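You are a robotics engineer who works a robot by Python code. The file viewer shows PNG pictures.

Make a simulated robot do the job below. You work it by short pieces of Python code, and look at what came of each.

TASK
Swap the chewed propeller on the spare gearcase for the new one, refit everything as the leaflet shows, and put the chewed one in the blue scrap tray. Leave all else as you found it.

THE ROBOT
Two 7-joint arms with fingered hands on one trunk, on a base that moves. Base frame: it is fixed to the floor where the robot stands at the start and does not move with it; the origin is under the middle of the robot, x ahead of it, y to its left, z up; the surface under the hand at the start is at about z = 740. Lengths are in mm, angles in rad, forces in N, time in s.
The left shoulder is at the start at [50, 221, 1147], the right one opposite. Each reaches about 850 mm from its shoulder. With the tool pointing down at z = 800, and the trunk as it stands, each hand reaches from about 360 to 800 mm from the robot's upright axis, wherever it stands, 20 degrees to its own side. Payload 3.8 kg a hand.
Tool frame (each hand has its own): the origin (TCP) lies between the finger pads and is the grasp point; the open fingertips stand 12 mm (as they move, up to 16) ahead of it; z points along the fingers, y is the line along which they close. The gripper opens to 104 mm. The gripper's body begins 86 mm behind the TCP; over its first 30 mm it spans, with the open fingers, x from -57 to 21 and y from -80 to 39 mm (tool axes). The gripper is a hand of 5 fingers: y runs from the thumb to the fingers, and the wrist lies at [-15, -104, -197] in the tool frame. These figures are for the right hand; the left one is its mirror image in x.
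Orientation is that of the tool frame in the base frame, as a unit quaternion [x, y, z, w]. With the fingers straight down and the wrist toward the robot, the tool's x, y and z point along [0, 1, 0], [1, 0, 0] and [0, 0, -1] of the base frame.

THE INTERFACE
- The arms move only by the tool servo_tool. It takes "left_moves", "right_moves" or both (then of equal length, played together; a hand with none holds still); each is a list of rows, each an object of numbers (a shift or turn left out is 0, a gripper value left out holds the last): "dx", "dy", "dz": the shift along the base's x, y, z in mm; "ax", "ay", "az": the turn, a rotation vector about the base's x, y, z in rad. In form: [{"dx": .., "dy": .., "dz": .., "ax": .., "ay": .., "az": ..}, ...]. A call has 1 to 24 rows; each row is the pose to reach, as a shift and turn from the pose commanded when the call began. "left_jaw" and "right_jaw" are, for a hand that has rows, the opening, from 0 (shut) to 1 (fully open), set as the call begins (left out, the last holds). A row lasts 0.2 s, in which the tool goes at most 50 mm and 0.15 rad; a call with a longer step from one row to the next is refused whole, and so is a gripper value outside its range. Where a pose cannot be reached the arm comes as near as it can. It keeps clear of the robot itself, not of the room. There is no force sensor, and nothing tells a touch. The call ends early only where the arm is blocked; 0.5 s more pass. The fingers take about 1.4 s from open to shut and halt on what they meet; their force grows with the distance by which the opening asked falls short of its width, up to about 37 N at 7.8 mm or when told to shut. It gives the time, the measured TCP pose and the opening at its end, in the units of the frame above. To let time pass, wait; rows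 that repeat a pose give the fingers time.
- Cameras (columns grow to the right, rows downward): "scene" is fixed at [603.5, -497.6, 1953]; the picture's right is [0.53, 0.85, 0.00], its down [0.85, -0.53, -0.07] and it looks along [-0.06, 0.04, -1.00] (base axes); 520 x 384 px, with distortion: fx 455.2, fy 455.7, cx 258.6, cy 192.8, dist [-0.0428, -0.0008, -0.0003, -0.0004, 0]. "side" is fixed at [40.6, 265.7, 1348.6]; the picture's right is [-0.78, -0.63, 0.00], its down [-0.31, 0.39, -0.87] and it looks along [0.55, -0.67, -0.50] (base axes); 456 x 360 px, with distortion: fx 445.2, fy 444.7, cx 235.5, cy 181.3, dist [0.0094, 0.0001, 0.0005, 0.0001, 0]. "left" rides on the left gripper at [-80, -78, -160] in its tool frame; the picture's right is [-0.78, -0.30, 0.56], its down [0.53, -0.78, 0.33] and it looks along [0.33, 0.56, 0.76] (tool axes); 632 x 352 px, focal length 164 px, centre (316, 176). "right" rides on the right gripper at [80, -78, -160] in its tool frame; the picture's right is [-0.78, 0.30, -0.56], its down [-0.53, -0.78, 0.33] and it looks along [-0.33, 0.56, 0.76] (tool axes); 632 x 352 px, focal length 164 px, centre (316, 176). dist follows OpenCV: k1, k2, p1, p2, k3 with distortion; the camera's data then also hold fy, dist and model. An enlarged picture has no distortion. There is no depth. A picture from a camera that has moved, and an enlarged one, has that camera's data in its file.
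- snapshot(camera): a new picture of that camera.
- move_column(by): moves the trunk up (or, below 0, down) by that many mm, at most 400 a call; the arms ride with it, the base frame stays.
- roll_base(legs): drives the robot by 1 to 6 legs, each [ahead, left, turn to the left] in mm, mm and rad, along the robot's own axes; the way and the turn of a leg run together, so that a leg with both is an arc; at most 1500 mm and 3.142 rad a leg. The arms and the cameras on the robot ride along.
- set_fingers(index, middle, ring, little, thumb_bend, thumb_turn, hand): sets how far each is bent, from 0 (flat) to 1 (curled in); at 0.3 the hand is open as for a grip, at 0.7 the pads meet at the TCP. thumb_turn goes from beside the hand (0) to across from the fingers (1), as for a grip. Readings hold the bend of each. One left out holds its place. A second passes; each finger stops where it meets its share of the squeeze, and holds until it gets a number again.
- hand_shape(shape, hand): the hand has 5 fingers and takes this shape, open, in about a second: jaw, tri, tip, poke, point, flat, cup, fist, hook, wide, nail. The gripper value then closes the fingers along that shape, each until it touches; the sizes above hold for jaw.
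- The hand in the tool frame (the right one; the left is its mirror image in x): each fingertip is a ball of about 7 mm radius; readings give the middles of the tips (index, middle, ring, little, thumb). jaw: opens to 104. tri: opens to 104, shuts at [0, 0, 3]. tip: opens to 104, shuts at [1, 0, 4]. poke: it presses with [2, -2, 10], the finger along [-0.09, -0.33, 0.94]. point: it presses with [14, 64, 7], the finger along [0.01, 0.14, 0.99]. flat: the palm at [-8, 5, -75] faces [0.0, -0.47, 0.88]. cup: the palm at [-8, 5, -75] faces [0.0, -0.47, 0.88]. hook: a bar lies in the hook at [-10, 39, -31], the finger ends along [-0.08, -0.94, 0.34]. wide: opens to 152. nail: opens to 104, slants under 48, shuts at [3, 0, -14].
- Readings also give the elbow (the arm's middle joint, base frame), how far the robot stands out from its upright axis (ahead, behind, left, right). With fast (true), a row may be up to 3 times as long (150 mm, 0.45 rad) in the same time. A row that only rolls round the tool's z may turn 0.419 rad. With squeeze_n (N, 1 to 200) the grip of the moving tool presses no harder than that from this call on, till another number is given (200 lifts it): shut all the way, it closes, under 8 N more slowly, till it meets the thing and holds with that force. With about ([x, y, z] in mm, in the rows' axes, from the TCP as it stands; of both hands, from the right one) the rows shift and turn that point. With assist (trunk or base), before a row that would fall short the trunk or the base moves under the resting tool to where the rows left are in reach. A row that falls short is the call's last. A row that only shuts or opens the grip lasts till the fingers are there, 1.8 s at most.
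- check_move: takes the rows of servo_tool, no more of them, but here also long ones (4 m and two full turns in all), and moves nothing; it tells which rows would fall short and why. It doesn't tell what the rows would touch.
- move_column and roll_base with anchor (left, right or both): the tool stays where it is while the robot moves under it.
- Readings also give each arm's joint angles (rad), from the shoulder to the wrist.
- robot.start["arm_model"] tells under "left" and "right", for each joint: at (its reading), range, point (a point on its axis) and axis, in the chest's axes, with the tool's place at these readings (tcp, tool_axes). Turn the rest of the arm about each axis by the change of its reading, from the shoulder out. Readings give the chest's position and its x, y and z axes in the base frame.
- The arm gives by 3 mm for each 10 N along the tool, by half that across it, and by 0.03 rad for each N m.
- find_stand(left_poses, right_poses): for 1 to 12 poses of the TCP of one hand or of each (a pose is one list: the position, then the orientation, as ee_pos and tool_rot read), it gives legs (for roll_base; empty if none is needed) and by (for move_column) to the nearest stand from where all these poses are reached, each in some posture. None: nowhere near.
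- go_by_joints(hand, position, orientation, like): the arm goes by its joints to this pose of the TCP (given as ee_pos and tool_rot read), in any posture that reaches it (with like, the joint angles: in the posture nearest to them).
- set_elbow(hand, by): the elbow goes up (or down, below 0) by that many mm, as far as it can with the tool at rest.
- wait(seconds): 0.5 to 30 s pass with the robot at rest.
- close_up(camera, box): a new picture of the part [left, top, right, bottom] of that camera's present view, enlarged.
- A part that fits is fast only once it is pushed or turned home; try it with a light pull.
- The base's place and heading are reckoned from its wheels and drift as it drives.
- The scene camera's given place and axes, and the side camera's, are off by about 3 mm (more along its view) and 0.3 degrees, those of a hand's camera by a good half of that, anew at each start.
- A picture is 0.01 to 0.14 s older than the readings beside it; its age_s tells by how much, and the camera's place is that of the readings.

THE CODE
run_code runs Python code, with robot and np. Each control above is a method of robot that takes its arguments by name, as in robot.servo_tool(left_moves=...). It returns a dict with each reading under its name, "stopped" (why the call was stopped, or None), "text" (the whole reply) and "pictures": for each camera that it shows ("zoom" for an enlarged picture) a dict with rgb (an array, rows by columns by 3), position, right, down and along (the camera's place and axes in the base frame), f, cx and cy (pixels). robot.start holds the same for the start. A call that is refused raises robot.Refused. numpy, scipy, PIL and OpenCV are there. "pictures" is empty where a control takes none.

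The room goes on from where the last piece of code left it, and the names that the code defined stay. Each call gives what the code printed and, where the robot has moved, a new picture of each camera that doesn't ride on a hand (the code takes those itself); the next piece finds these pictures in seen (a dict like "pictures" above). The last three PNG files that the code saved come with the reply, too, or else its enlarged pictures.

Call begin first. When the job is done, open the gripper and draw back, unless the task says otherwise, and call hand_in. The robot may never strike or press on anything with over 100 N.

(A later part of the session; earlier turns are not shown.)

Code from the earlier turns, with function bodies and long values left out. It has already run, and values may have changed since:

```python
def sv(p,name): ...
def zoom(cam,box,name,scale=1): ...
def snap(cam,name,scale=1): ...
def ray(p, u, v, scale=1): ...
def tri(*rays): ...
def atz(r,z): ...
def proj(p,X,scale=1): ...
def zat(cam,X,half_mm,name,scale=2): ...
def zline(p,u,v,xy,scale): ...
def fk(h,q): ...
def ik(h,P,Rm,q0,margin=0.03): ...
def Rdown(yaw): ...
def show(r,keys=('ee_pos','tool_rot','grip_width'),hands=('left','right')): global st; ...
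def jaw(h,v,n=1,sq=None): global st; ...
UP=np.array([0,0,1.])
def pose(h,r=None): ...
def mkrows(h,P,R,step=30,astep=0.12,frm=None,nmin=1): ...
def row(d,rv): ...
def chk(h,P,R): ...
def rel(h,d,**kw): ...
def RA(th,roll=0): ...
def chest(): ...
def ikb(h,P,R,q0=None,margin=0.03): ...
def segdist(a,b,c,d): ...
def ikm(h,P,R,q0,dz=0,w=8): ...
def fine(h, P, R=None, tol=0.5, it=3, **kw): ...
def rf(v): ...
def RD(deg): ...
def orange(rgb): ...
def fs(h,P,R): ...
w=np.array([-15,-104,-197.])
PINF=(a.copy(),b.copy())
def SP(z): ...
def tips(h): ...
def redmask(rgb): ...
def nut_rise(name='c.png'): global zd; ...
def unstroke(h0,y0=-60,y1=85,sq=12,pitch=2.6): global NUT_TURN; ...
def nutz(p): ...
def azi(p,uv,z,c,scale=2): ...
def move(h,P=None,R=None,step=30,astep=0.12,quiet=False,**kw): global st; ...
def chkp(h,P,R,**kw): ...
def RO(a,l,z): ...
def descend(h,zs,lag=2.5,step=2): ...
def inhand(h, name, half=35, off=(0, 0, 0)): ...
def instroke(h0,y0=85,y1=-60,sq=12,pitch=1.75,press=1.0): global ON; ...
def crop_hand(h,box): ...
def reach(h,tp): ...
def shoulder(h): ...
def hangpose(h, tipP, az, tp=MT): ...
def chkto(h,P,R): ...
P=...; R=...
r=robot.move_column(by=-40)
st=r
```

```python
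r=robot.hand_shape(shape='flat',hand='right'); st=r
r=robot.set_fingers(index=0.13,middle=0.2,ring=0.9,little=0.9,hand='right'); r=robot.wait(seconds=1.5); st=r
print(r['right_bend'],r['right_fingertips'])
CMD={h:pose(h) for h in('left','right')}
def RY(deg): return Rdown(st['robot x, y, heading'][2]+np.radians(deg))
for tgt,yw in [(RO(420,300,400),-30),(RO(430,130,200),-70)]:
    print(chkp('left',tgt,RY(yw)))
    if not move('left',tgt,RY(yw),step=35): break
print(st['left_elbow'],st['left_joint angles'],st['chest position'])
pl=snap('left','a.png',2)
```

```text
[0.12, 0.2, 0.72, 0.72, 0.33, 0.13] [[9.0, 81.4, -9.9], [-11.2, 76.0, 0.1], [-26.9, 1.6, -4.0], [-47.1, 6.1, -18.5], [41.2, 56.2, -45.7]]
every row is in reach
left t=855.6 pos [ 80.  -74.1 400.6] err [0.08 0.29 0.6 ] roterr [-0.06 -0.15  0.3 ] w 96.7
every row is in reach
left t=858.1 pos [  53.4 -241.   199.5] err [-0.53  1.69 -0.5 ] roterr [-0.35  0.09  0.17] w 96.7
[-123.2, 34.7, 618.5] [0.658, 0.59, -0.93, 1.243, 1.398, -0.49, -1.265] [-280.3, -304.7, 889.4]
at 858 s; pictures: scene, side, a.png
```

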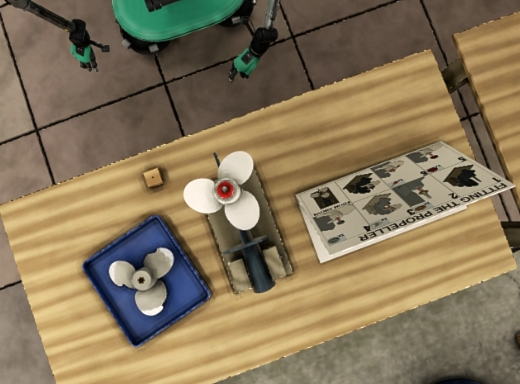

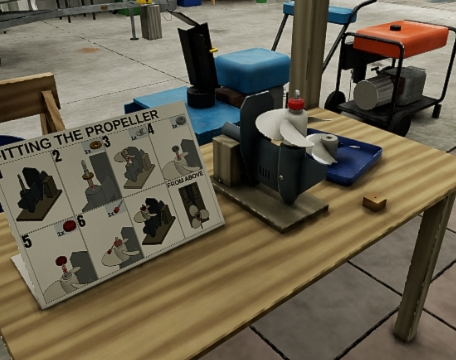

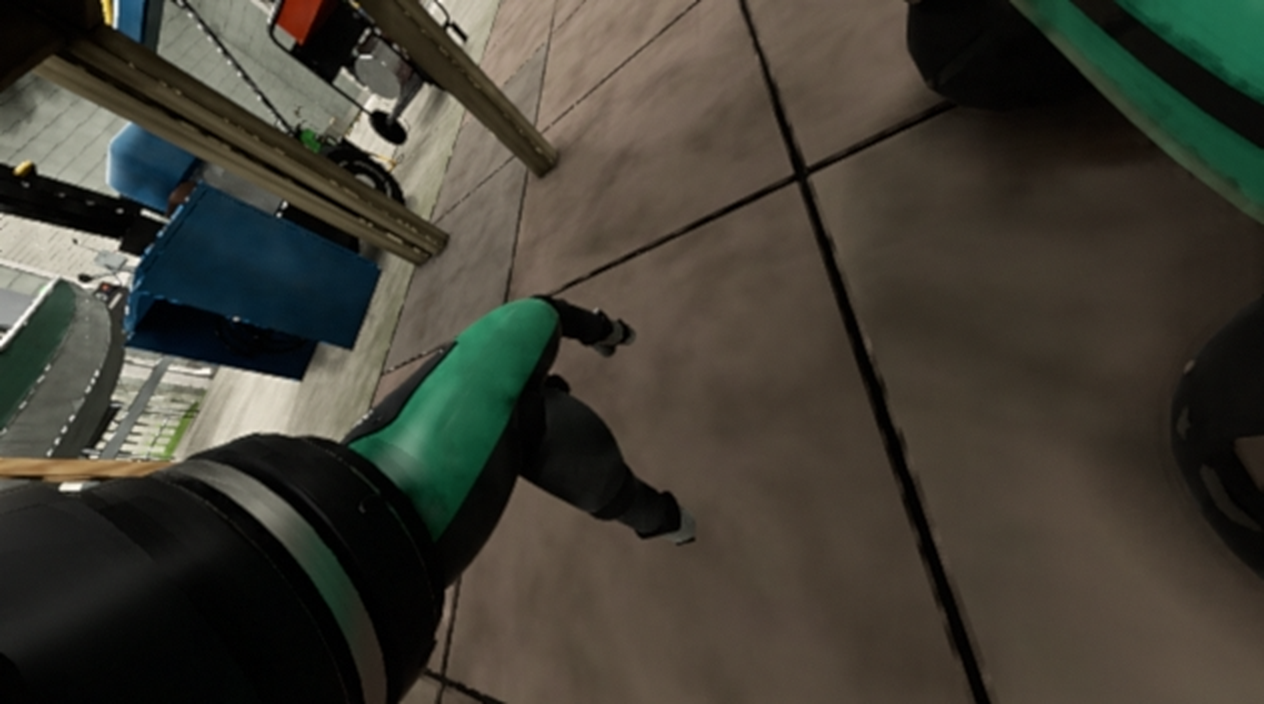

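```python
r=robot.set_fingers(ring=0.95,little=0.95,hand='right'); r=robot.wait(seconds=1); st=r; print(r['right_bend'],r['right_fingertips'])
FI=np.array([9.1,81.4,-9.9]); FM=np.array([-11.2,76.2,0.0])
def clippose(M,az,th):
    # M: world point of the midpoint between the tips; az: world azimuth the back of the hand faces; th: outward lean
    m=(FI+FM)/2; e=(FI-FM)/np.linalg.norm(FI-FM); ut=(m-w)-e*((m-w)@e); ut/=np.linalg.norm(ut)
    b0=np.array([np.cos(az),np.sin(az),0]); e1=np.array([-np.sin(az),np.cos(az),0]); u=np.sin(th)*b0-np.cos(th)*UP
    R=np.c_[e1,np.cross(u,e1),u]@np.c_[e,np.cross(ut,e),ut].T
    return np.array(M,float)-R@m,R
def clipmid():
    p,Rm=pose('right'); return p+Rm@((FI+FM)/2)
hd=st['robot x, y, heading'][2]
P,R=clippose(RO(330,-330,150),hd,np.radians(10)); print(R@w+P-shoulder('right'),chkto('right',P,R))
move('right',P,R,step=25,astep=0.1)
for z in (40,0):
    P,R=clippose(RO(300,-291,z),hd,np.radians(10)); print(z,rf(R@w+P-shoulder('right')),np.linalg.norm(R@w+P-shoulder('right')),chkto('right',P,R))
P,R=clippose(RO(300,-291,40),hd,np.radians(10))
move('right',P,R,step=15); print(clipmid(),st['right_joint angles'],st['chest position'])
pl=snap('left','a.png',2)
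zl=zat('left',clipmid(),70,'b.png')
zr=zat('right',clipmid(),70,'c.png')
```

```text
[0.12, 0.2, 0.95, 0.95, 0.33, 0.09] [[9.0, 81.4, -9.9], [-11.2, 76.0, 0.1], [-24.0, -14.2, -53.9], [-37.9, -14.4, -59.4], [40.6, 56.3, -46.8]]
[ 114.26 -105.7  -459.38] every row is in reach
right t=865.7 pos [-206.5 -676.8  191.5] err [ 0.45 -0.42 -1.05] roterr [-0.14 -0.19  0.27] w 39.3
40 [ 103.71  -40.26 -568.87] 579.6416510633358 every row is in reach
0 [ 103.71  -40.26 -608.87] 618.9456413940771 every row is in reach
right t=868.3 pos [-229.3 -632.7   83.1] err [-1.23 -0.76  0.55] roterr [-0.15 -0.23  0.19] w 39.3
[-162.82 -627.57   40.81] [0.576, 0.548, -1.278, 0.935, 0.068, -0.595, 0.785] [-280.1, -304.7, 888.9]
at 870 s; pictures: scene, side, a.png, b.png, c.png
```

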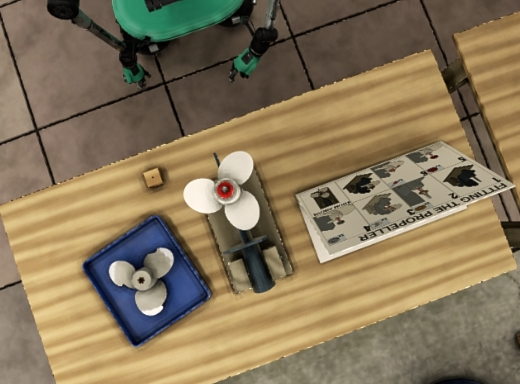

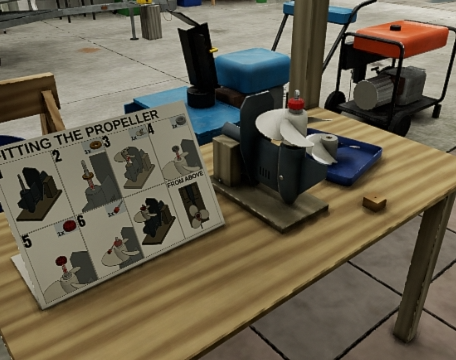

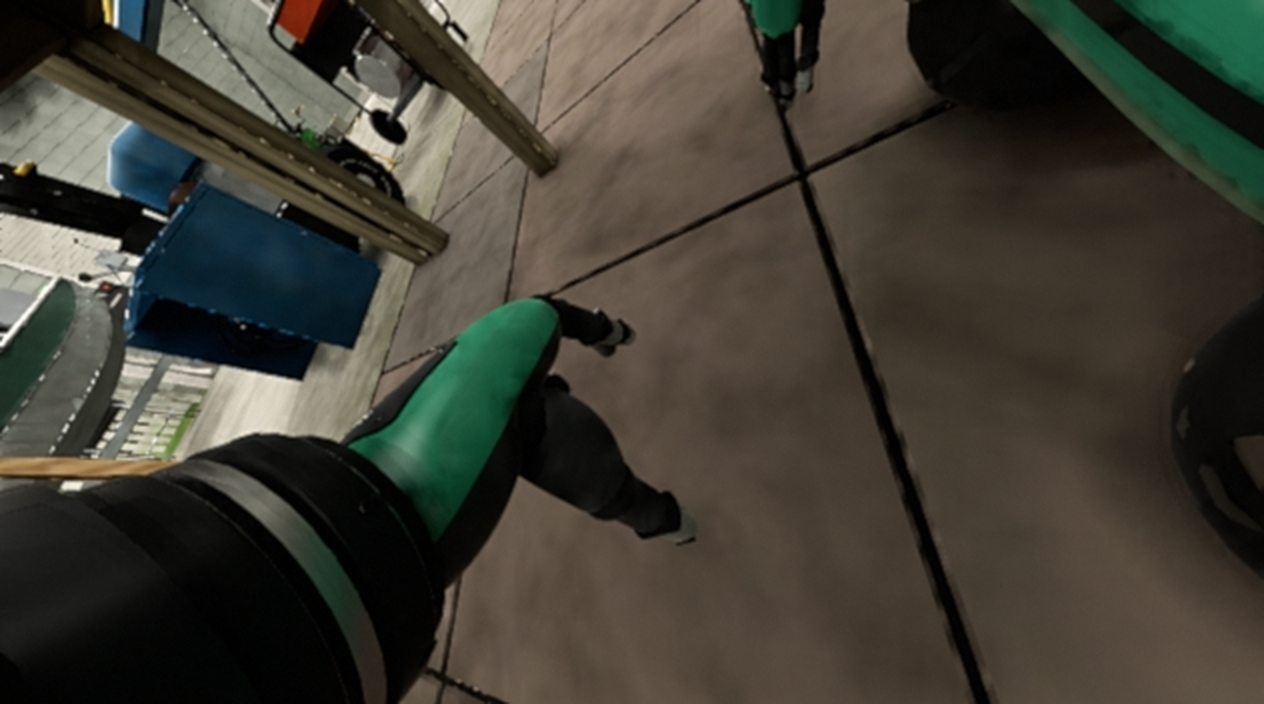

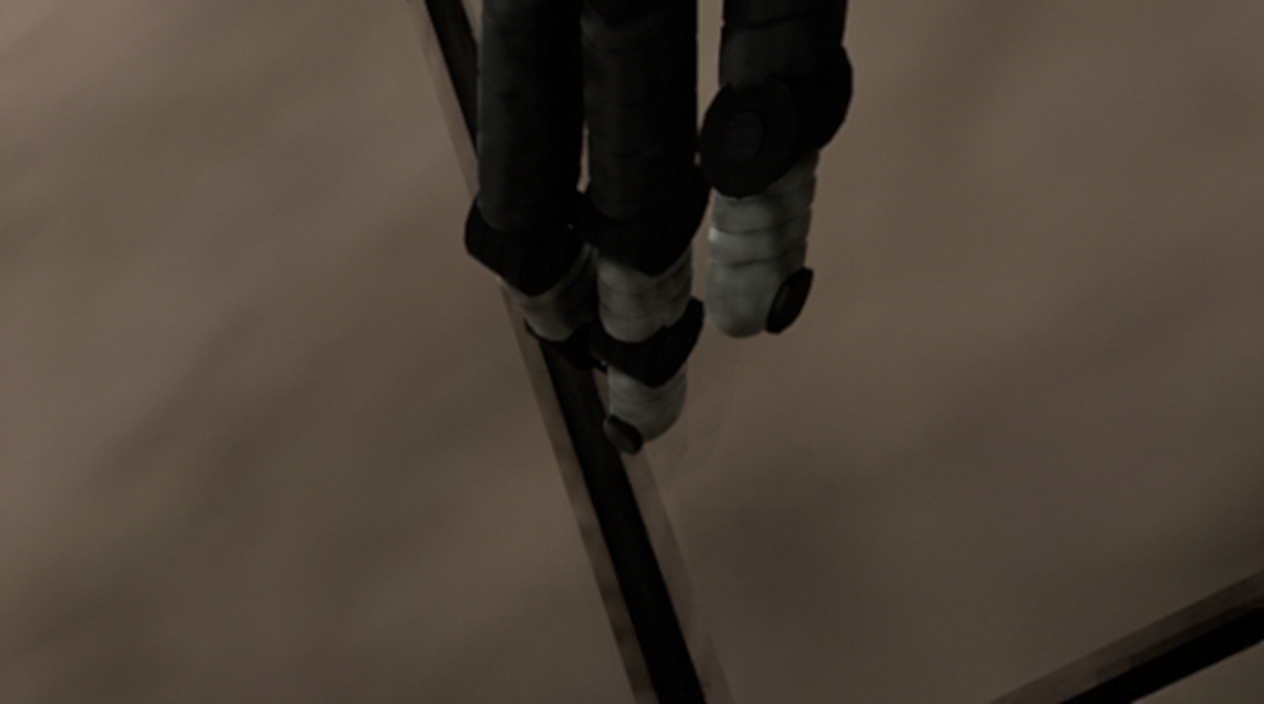

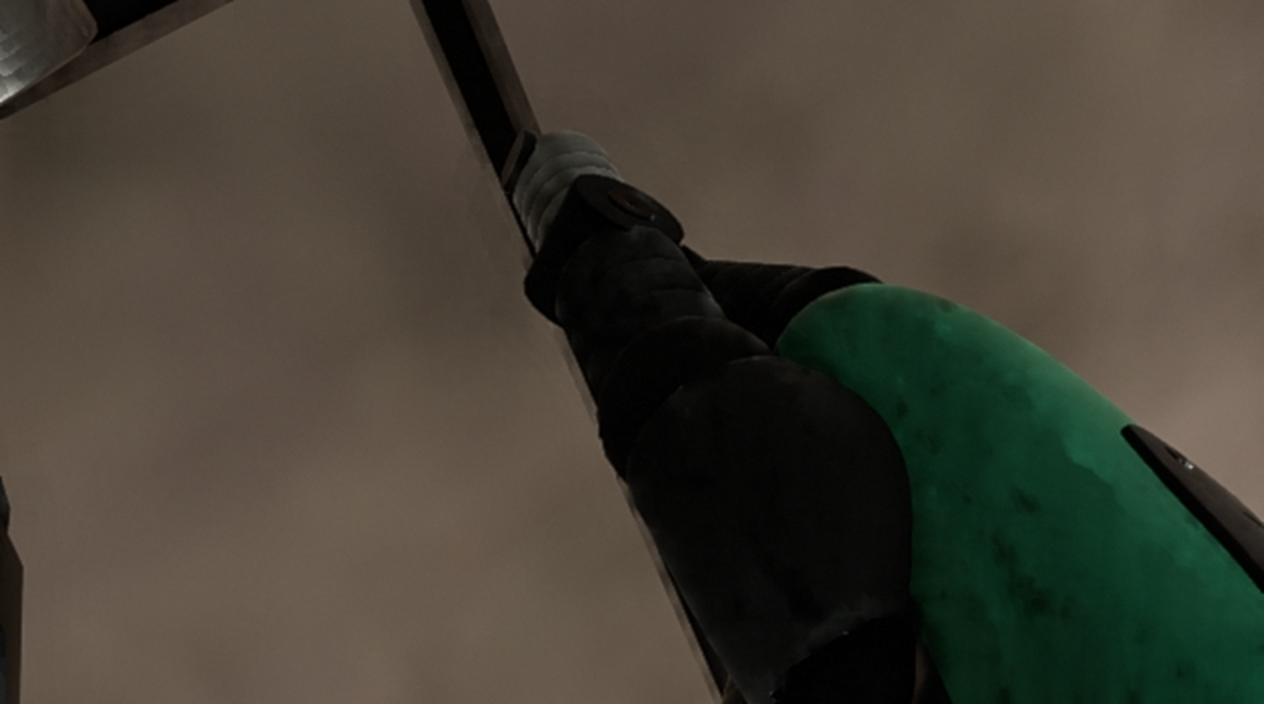

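```python
P,R=clippose(RO(370,-291,70),hd,np.radians(10)); move('right',P,R,step=20)
r=robot.set_fingers(thumb_bend=1.0,thumb_turn=1.0,hand='right'); r=robot.wait(seconds=2); st=r
r=robot.set_fingers(thumb_bend=1.0,thumb_turn=1.0,hand='right'); r=robot.wait(seconds=1); st=r
print(r['right_bend'],r['right_fingertips'])
zl=zat('left',clipmid(),70,'b.png')
zr=zat('right',clipmid(),70,'c.png')
for a,l in ((300,-291),(315,-291),(330,-270)):
    P,R=clippose(RO(a,l,2),hd,np.radians(10)); print(a,l,np.linalg.norm(R@w+P-shoulder('right')),chkto('right',P,R))
```

```text
right t=873.2 pos [-160.9 -647.9  112.2] err [-1.26 -1.23 -0.35] roterr [-0.13 -0.17 -0.  ] w 39.3
[0.12, 0.2, 0.95, 0.95, 1.0, 0.18] [[9.0, 81.4, -9.9], [-11.2, 76.0, 0.1], [-24.0, -14.2, -53.9], [-37.9, -14.4, -59.4], [36.2, 38.8, -44.6]]
300 -291 616.8062646308714 every row is in reach
315 -291 619.4729341033883 every row is in reach
330 -270 621.4445644258421 every row is in reach
at 880 s; pictures: scene, side, b.png, c.png
```

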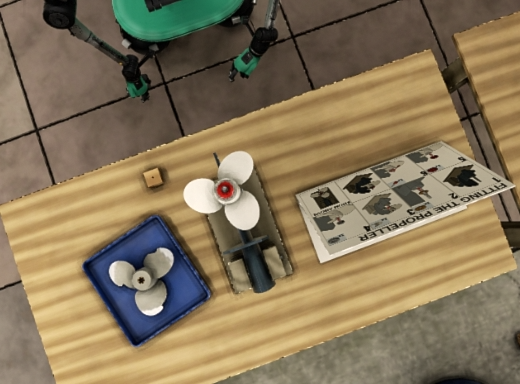

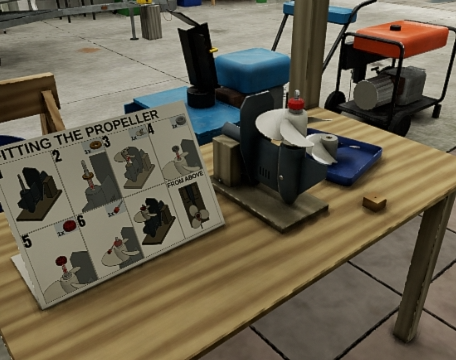

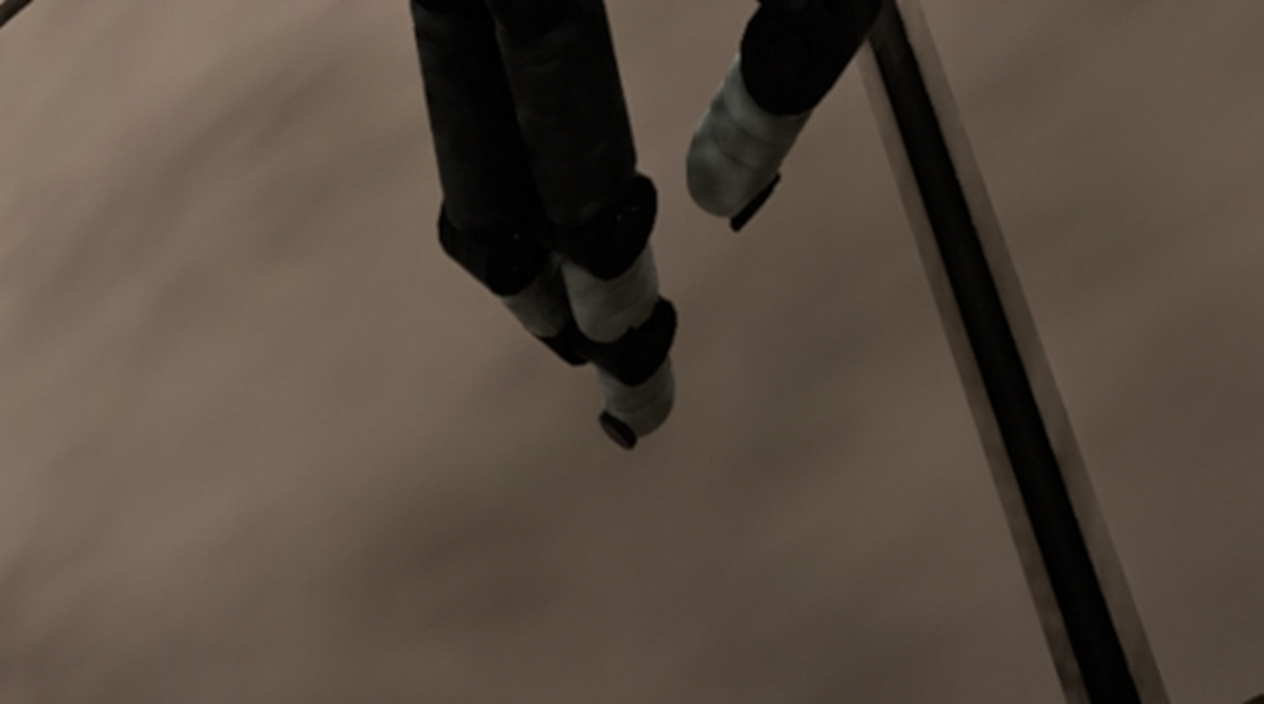

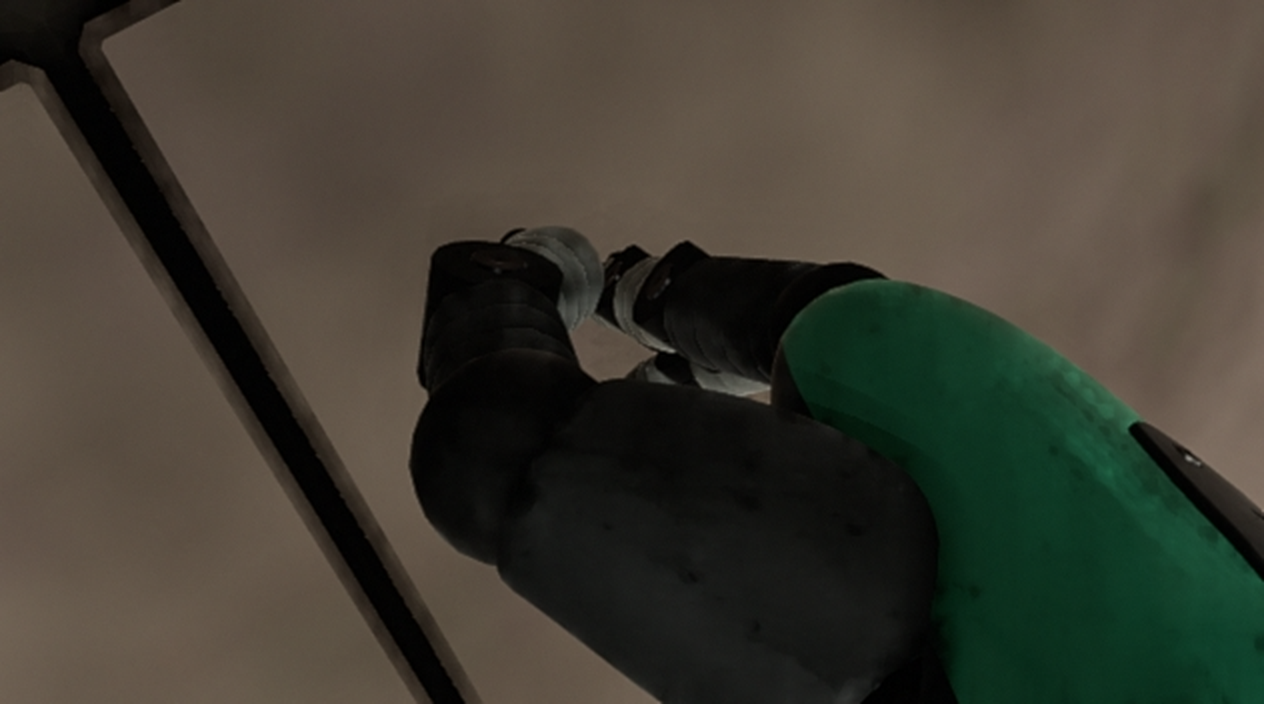

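```python
P,R=clippose(RO(420,-291,130),hd,np.radians(10)); move('right',P,R,step=20)
r=robot.hand_shape(shape='tri',hand='right'); st=r
r=jaw('right',0.1); print(r['right_bend'],r['right_fingertips'])
r=robot.set_fingers(index=0.13,middle=0.2,hand='right'); r=robot.wait(seconds=1.5); st=r
print(r['right_bend'],r['right_fingertips'])
r=robot.set_fingers(thumb_bend=0.8,hand='right'); r=robot.wait(seconds=1.5); st=r
print(r['right_bend'],r['right_fingertips'])
zl=zat('left',clipmid(),70,'b.png')
zr=zat('right',clipmid(),70,'c.png')
```

```text
right t=883.4 pos [-111.2 -658.8  172.5] err [-0.44 -1.61 -0.05] roterr [-0.22 -0.31  0.22] w 46.7
[0.66, 0.66, 0.95, 0.96, 0.66, 1.0] [[8.6, 12.4, 4.0], [-8.1, 12.1, 4.5], [-25.2, -6.5, -54.8], [-36.0, -7.7, -61.2], [0.6, -13.6, 2.9]]
[0.12, 0.2, 0.95, 0.96, 0.66, 1.0] [[9.5, 81.7, -10.1], [-10.7, 75.8, -0.2], [-25.2, -6.5, -54.8], [-36.0, -7.7, -61.2], [0.4, -12.1, 2.9]]
[0.12, 0.2, 0.95, 0.96, 0.81, 1.0] [[9.5, 81.7, -10.1], [-10.7, 75.8, -0.2], [-25.2, -6.5, -54.8], [-36.0, -7.7, -61.2], [4.8, 11.5, -6.8]]
at 893 s; pictures: scene, side, b.png, c.png
```

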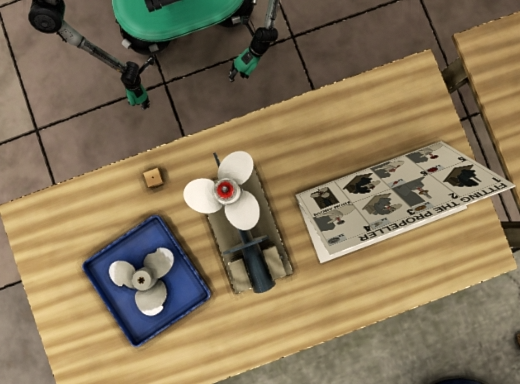

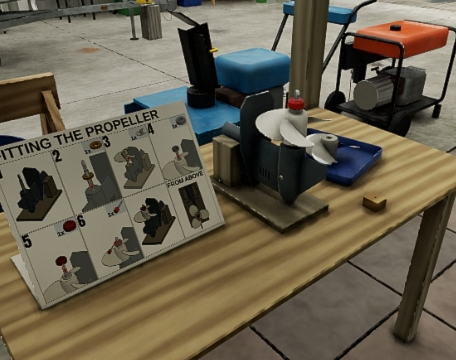

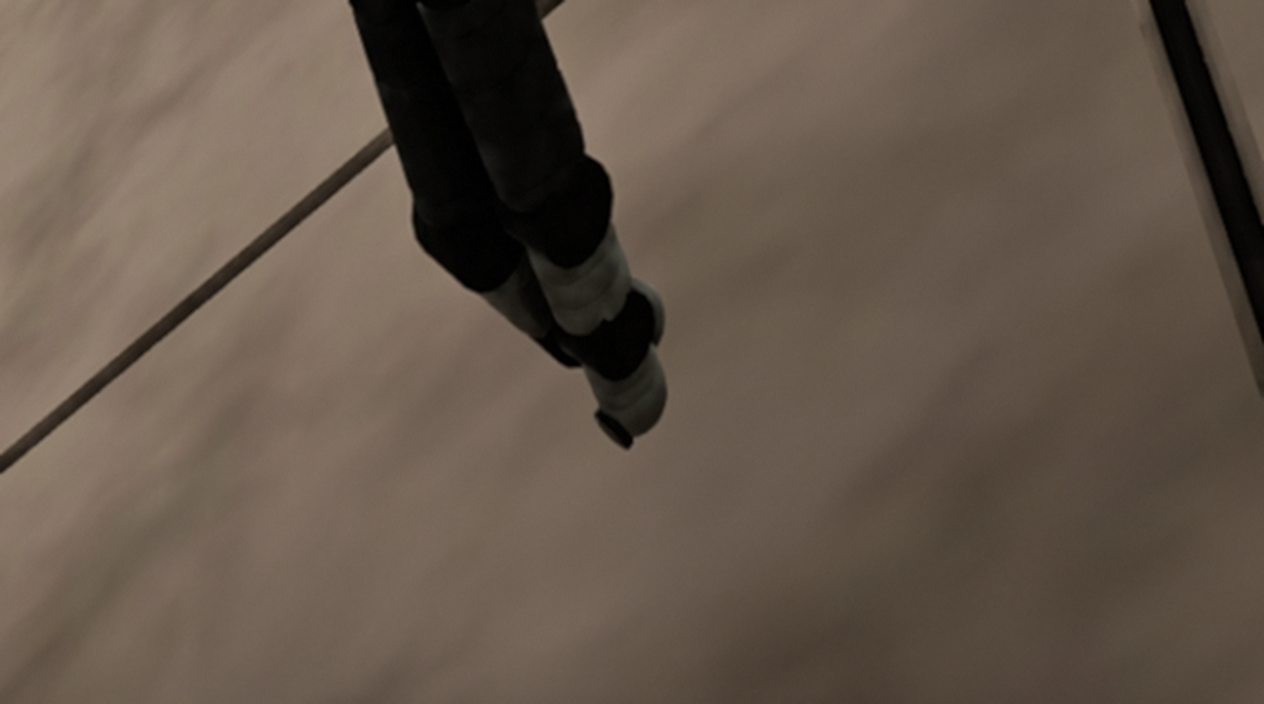

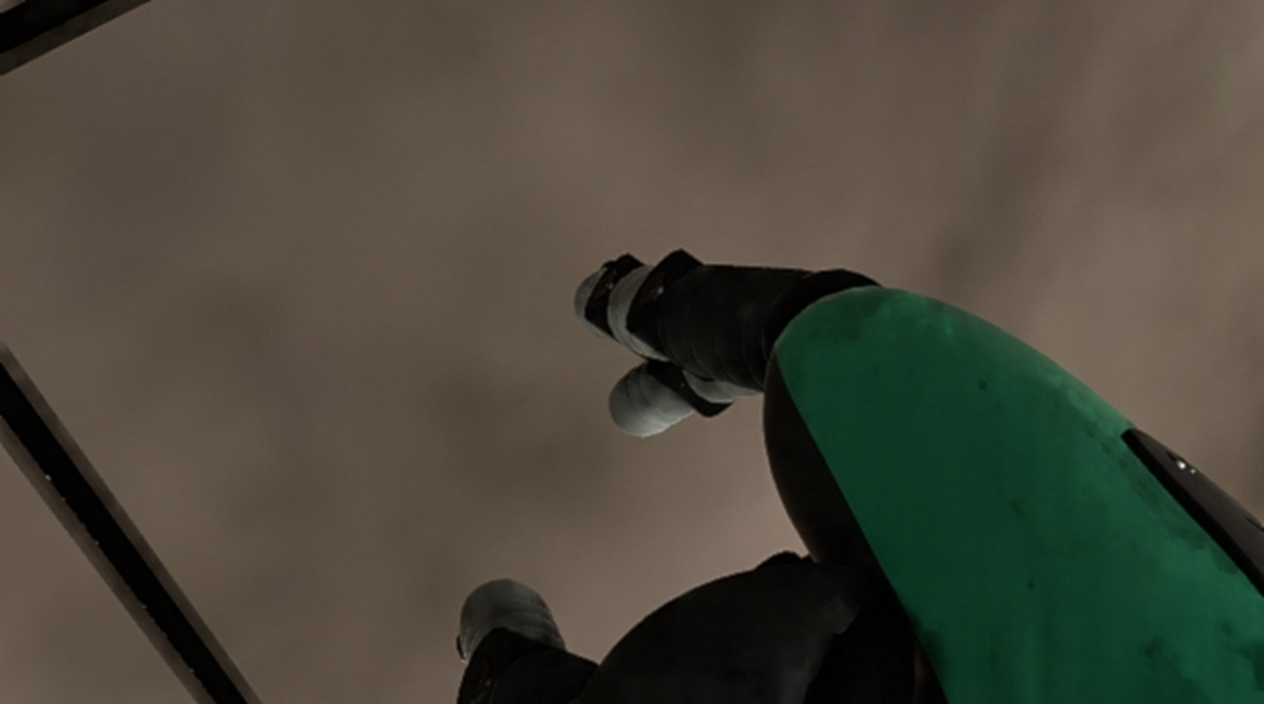

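```python
FI=np.array([9.3,81.5,-10.0]); FM=np.array([-11.0,76.0,-0.1])
def clipto(M,az,th=np.radians(10),**kw):
    P,R=clippose(M,az,th); ok=move('right',P,R,quiet=True,**kw); m=clipmid()
    print('clip',m,'err',m-M,tips('right')[1:3],st['right_joint angles'][3]); return ok
P,R=clippose(RO(318,-285,3),hd,np.radians(10)); print(chkto('right',P,R))
clipto(RO(318,-285,30),hd,step=20)
for z in (14,10,7,5,3):
    if not clipto(RO(318,-285,z),hd,step=3): break
    if clipmid()[2]-z>2.5: break
zl=zat('left',clipmid(),45,'b.png')
zr=zat('right',clipmid(),45,'c.png')
```

```text
every row is in reach
clip [-143.43 -623.9    29.77] err [-0.55  0.94 -0.23] ([9.5, 81.7, -10.1], [-10.7, 75.8, -0.2]) 0.826
clip [-142.88 -624.15   14.76] err [0.01 0.68 0.76] ([9.5, 81.7, -10.1], [-10.7, 75.8, -0.2]) 0.646
clip [-143.28 -624.15   10.26] err [-0.39  0.68  0.26] ([9.5, 81.7, -10.1], [-10.7, 75.8, -0.2]) 0.583
clip [-141.19 -624.79    9.29] err [1.69 0.05 2.29] ([9.5, 81.7, -10.1], [-11.4, 75.0, 1.0]) 0.536
clip [-139.57 -625.15    7.56] err [ 3.32 -0.31  2.56] ([9.5, 81.7, -10.1], [-11.3, 73.9, 0.6]) 0.525
at 902 s; pictures: scene, side, b.png, c.png
```

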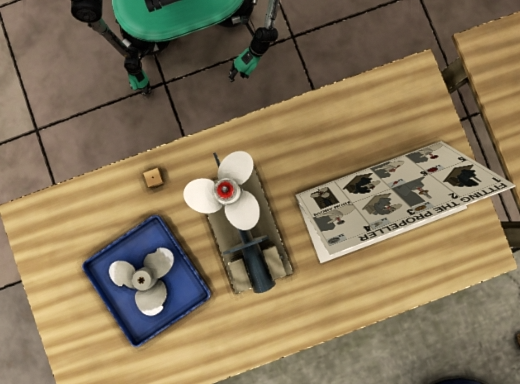

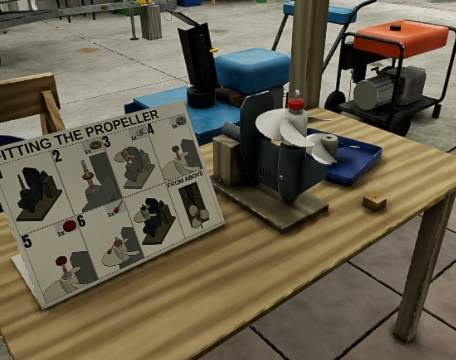

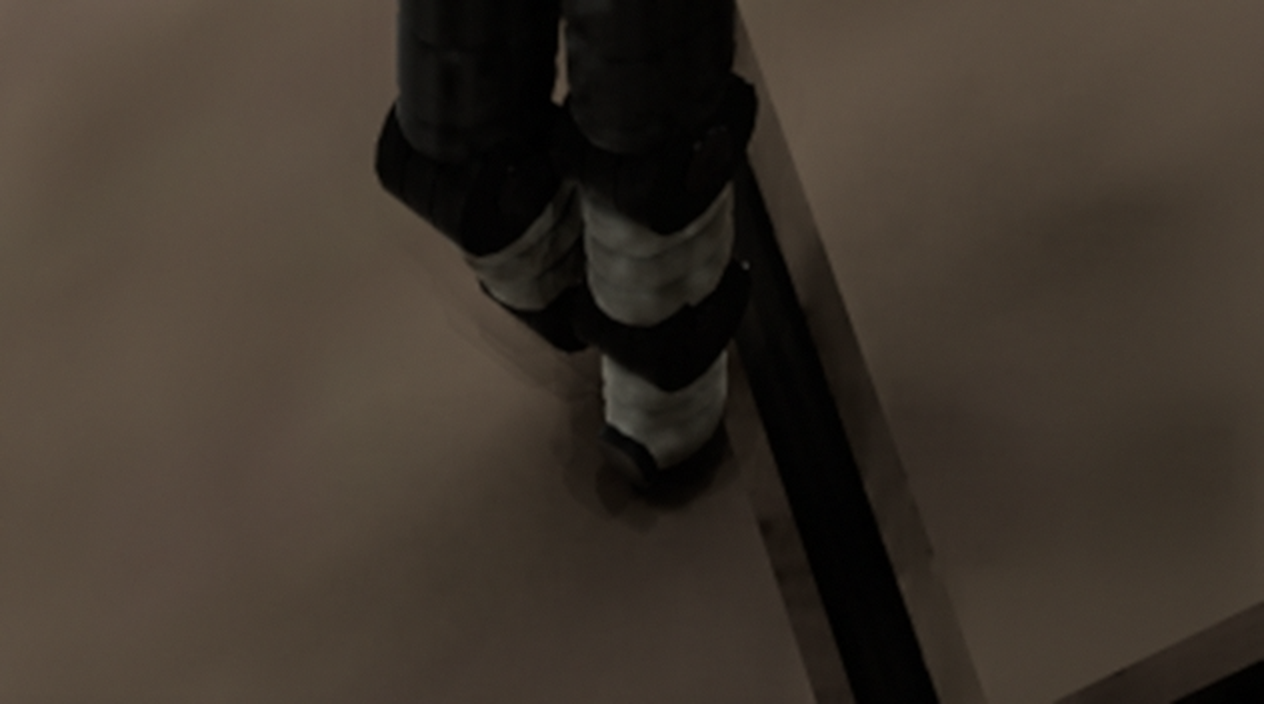

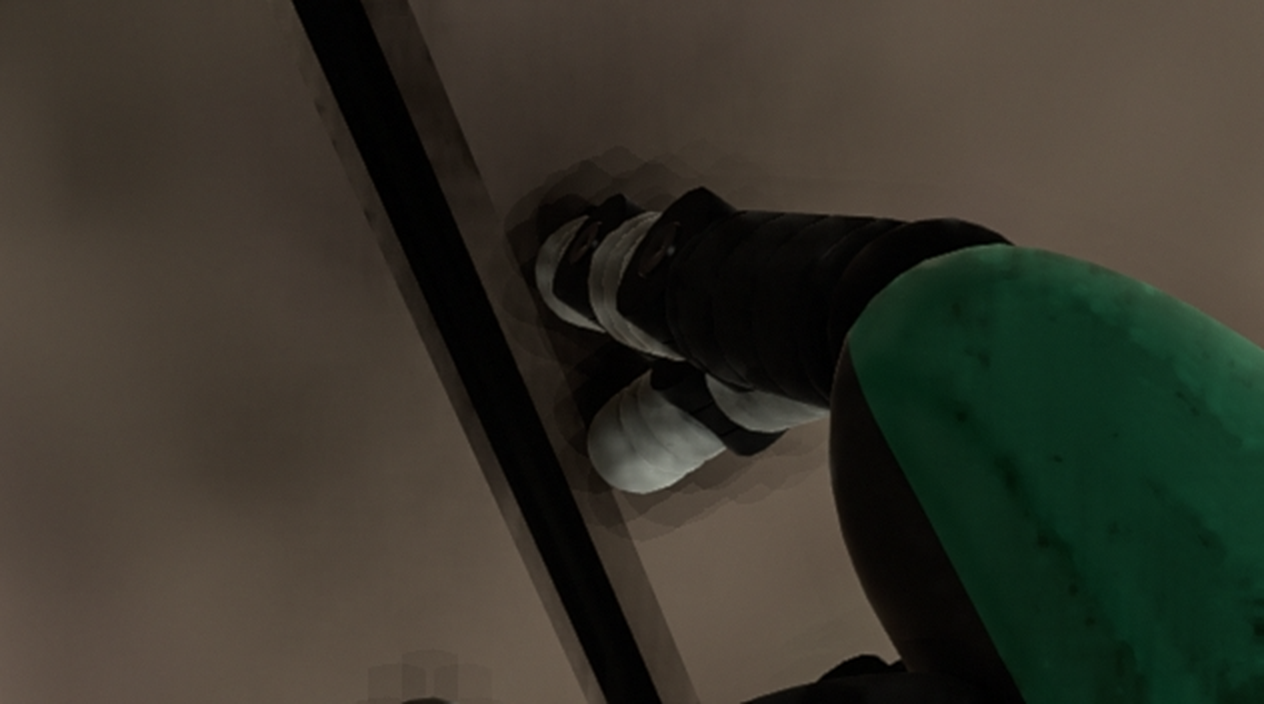

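```python
clipto(RO(318,-285,30),hd,step=5)
clipto(RO(350,-300,140),hd,np.radians(17),step=20)
move('left',RO(430,130,260),RY(0),step=30)
pl=snap('left','a.png',2); pr=snap('right','b.png',2)
zl=zat('left',(PINF[0]+PINF[1])/2,60,'c.png')
```

```text
clip [-141.69 -626.11   30.49] err [ 1.19 -1.28  0.49] ([9.5, 81.7, -10.1], [-10.7, 76.8, -0.1]) 0.834
clip [-114.12 -647.53  140.07] err [ 0.64 -1.3   0.07] ([9.5, 81.7, -10.1], [-10.7, 76.8, -0.1]) 1.503
left t=910.9 pos [  53.3 -239.2  259.3] err [-0.63  3.49 -0.7 ] roterr [ 0.13 -0.34  0.06] w 96.7
at 913 s; pictures: scene, side, a.png, b.png, c.png
```

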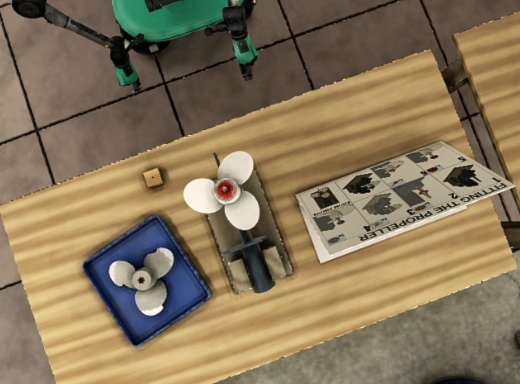

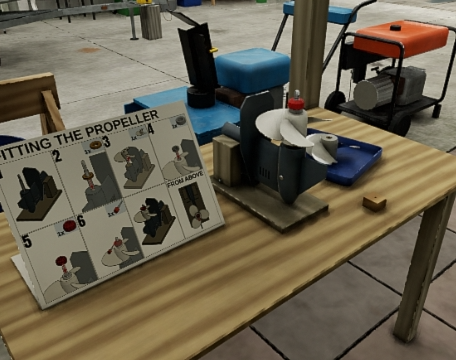

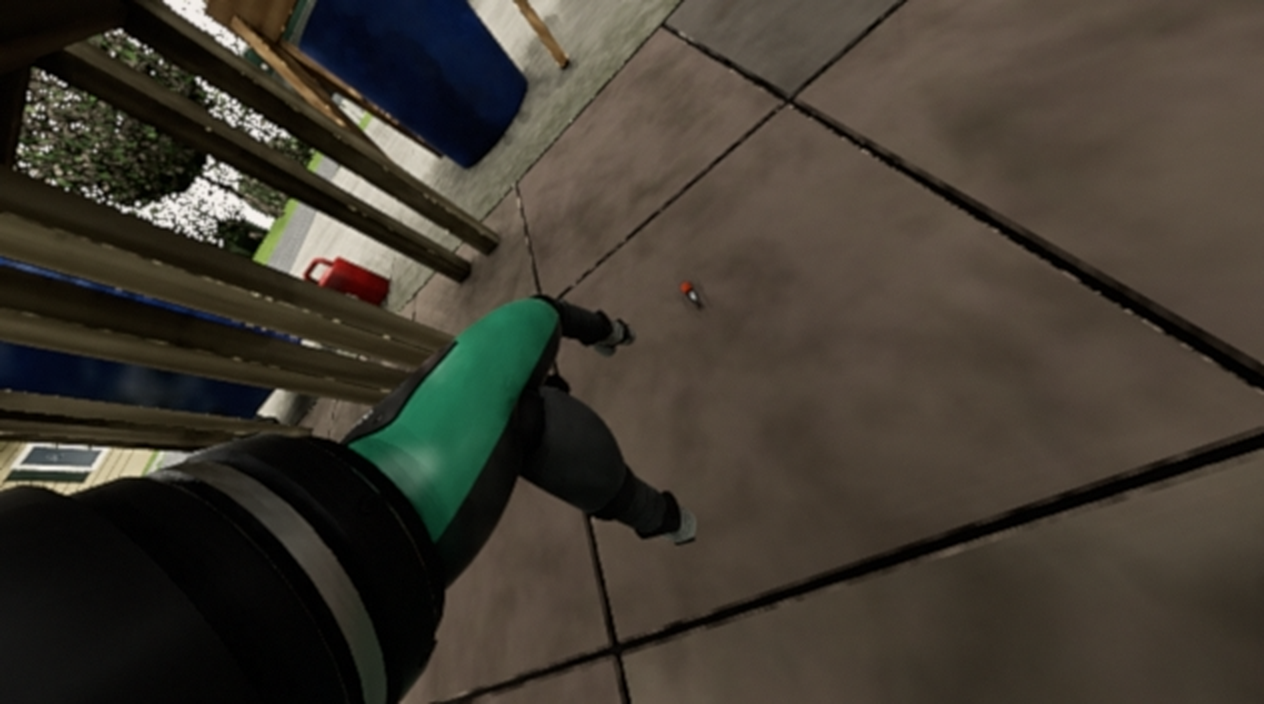

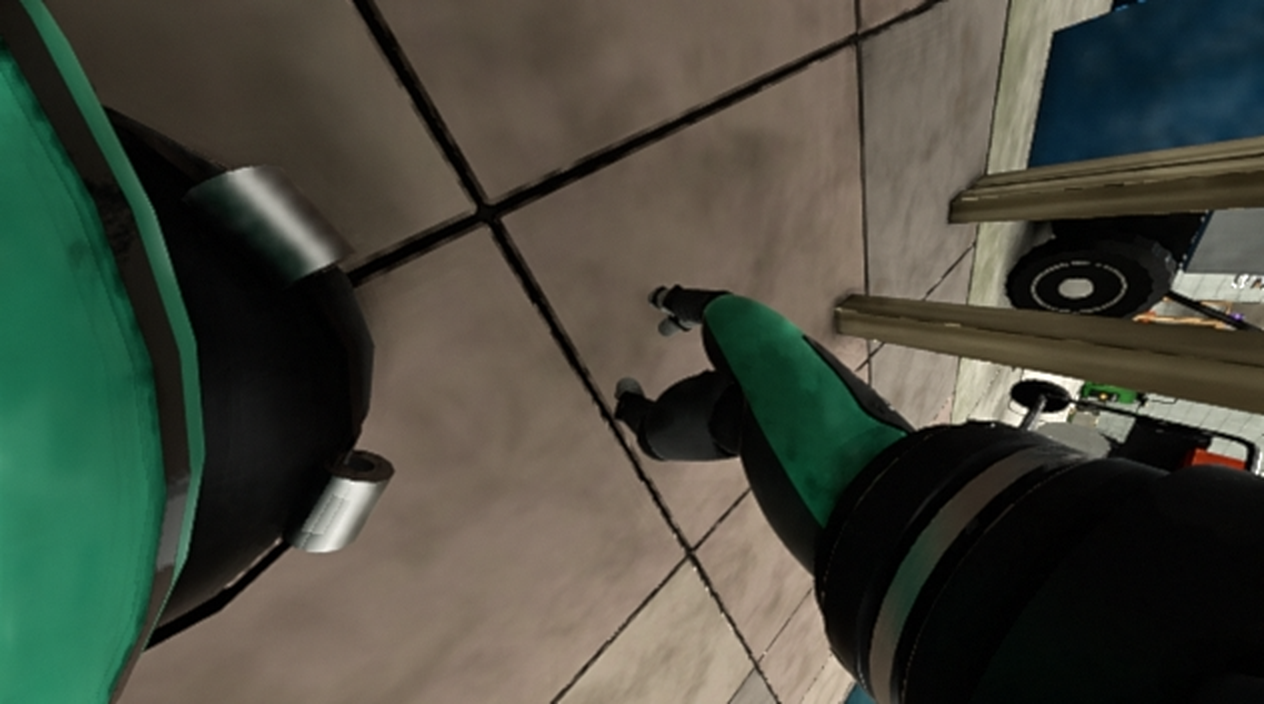

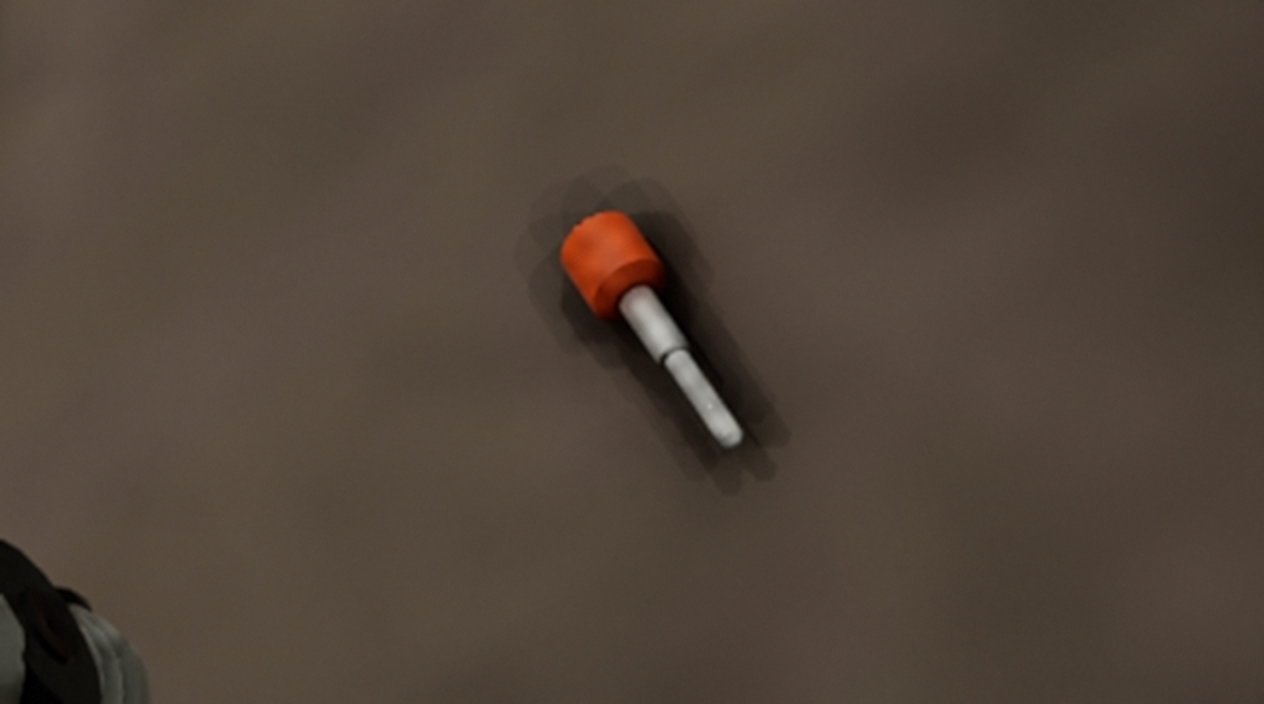

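```python
st=robot.wait(seconds=0.5)
print(st['text'])
print(FI,FM,PINF,w)
a=snap('left','l.png',2); b=snap('right','r.png',2)
```

```text
t: 915.1
left_ee_pos: [53.3, -239.3, 259.0]
left_tool_rot: [0.777, 0.63, 0.002, 0.002]
left_grip_width: 96.7
left_shape: tri
left_bend: [0.31, 0.3, 0.95, 0.96, 0.34, 0.97]
left_fingertips: [[-9.3, 56.9, 3.2], [9.2, 58.8, 4.0], [24.8, -6.4, -55.1], [37.1, -8.2, -61.7], [0.4, -60.1, 1.0]]
left_joint angles: [0.049, 0.058, -0.253, 1.703, -0.375, -0.606, 0.475]
left_elbow: [-305.9, -60.5, 599.3]
right_ee_pos: [-185.4, -652.9, 173.7]
right_tool_rot: [0.624, 0.725, -0.285, -0.059]
right_grip_width: 56.5
right_shape: fingers
right_bend: [0.12, 0.2, 0.95, 0.96, 0.81, 1.0]
right_fingertips: [[9.5, 81.7, -10.1], [-10.7, 76.8, -0.1], [-25.2, -6.5, -54.8], [-36.0, -7.7, -61.2], [4.8, 11.5, -6.8]]
right_joint angles: [0.545, 0.883, -1.232, 1.503, 0.003, -0.791, 0.874]
right_elbow: [-326.8, -733.1, 660.7]
trunk travel left (down, up): [0.0, 456.0]
robot x, y, heading: [-393.8, -279.3, -0.212]
stands out: [508.0, 356.0, 339.0, 503.0]
chest position: [-280.0, -304.2, 889.3]
chest axes: [[0.8386, -0.1818, -0.5136], [0.2119, 0.9773, 0.0001], [0.5019, -0.1089, 0.8581]]
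[  9.3  81.5 -10. ] [-11.   76.   -0.1] (array([ 319.74, -316.8 ,    7.  ]), array([ 266.49, -307.58,    2.  ])) [ -15. -104. -197.]
at 916 s; pictures: scene, side, l.png, r.png
```

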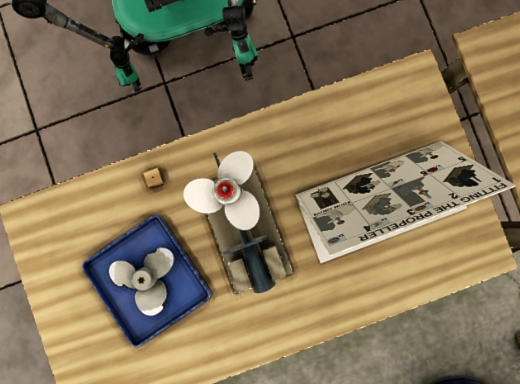

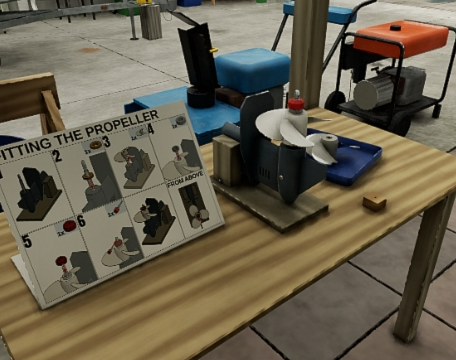

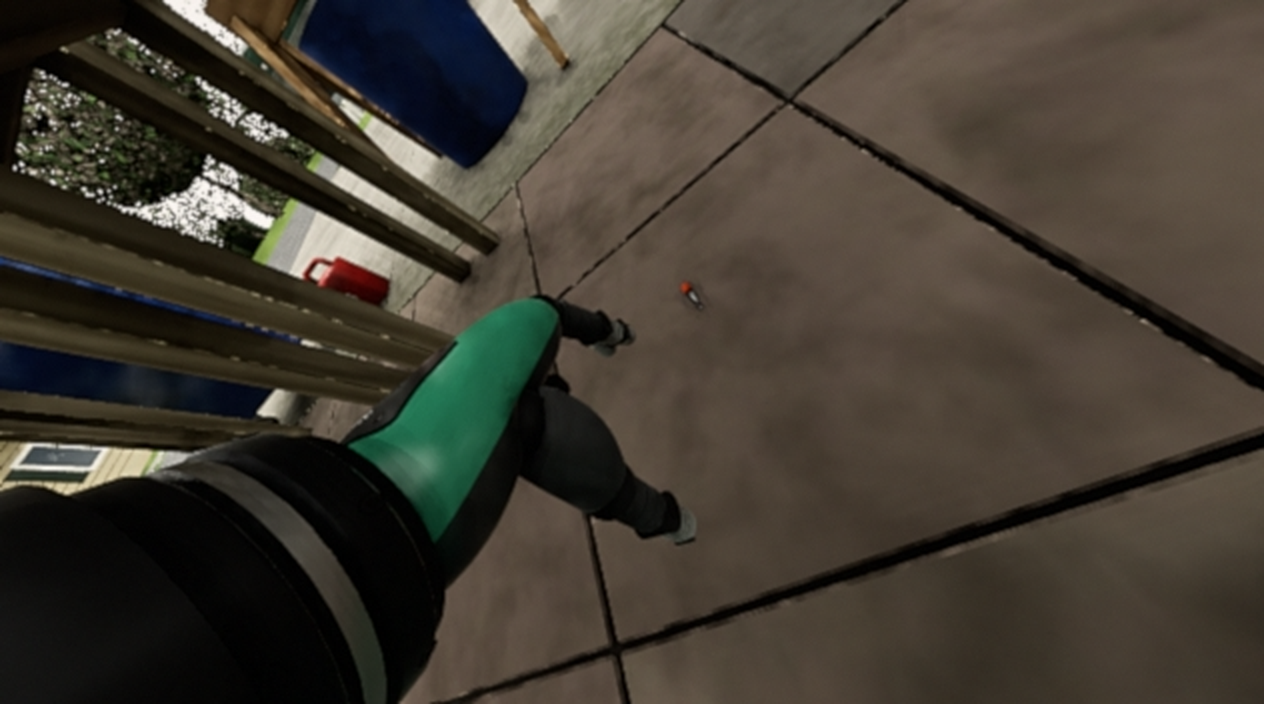

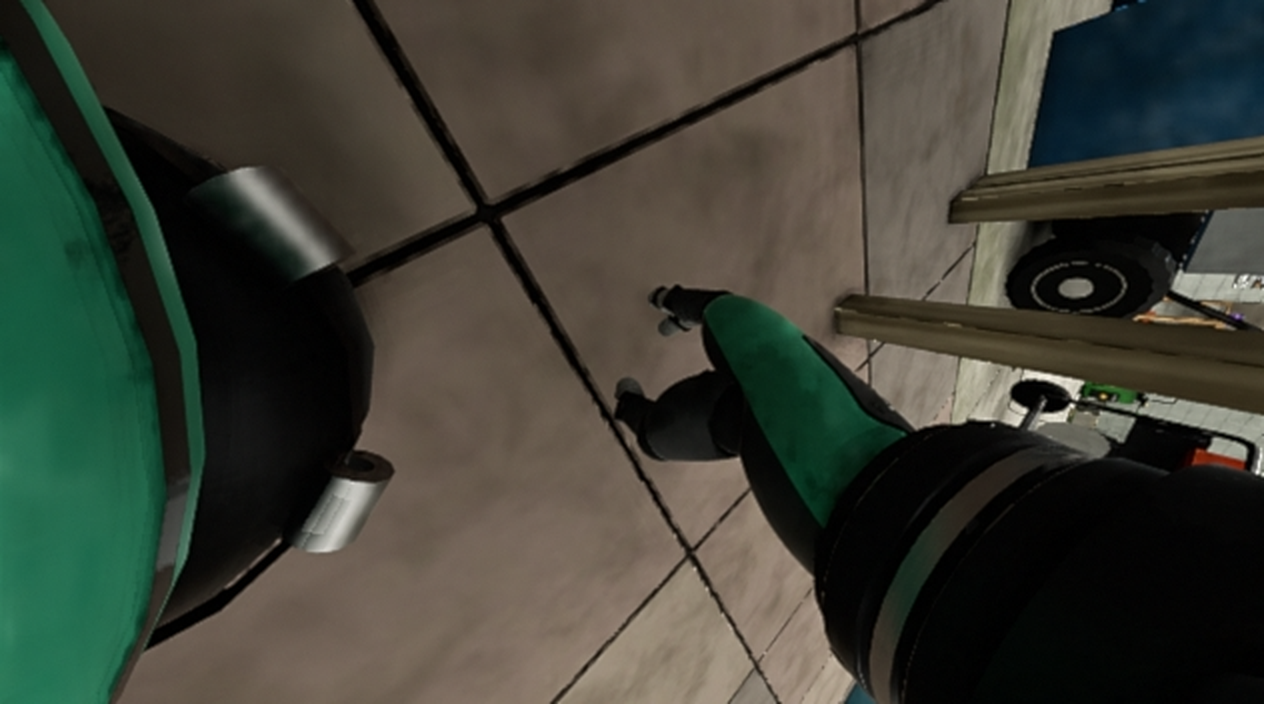

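```python
CMD={h:pose(h) for h in ('left','right')}
print(chkto('left',RO(315,60,230),RY(-70)))
move('left',RO(315,60,230),RY(-70),step=25)
print(st['stands out'],st['left_elbow'],st['left_joint angles'])
a=snap('left','l.png',2)
```

```text
every row is in reach
left t=920.6 pos [ -72.3 -287.9  229.7] err [ 0.93 -0.98 -0.3 ] roterr [ 0.23  0.02 -0.17] w 96.7
[393.0, 356.0, 468.0, 502.0] [-137.7, 62.3, 631.5] [0.614, 0.721, -1.26, 1.634, 0.489, -0.346, -0.215]
at 921 s; pictures: scene, side, l.png
```

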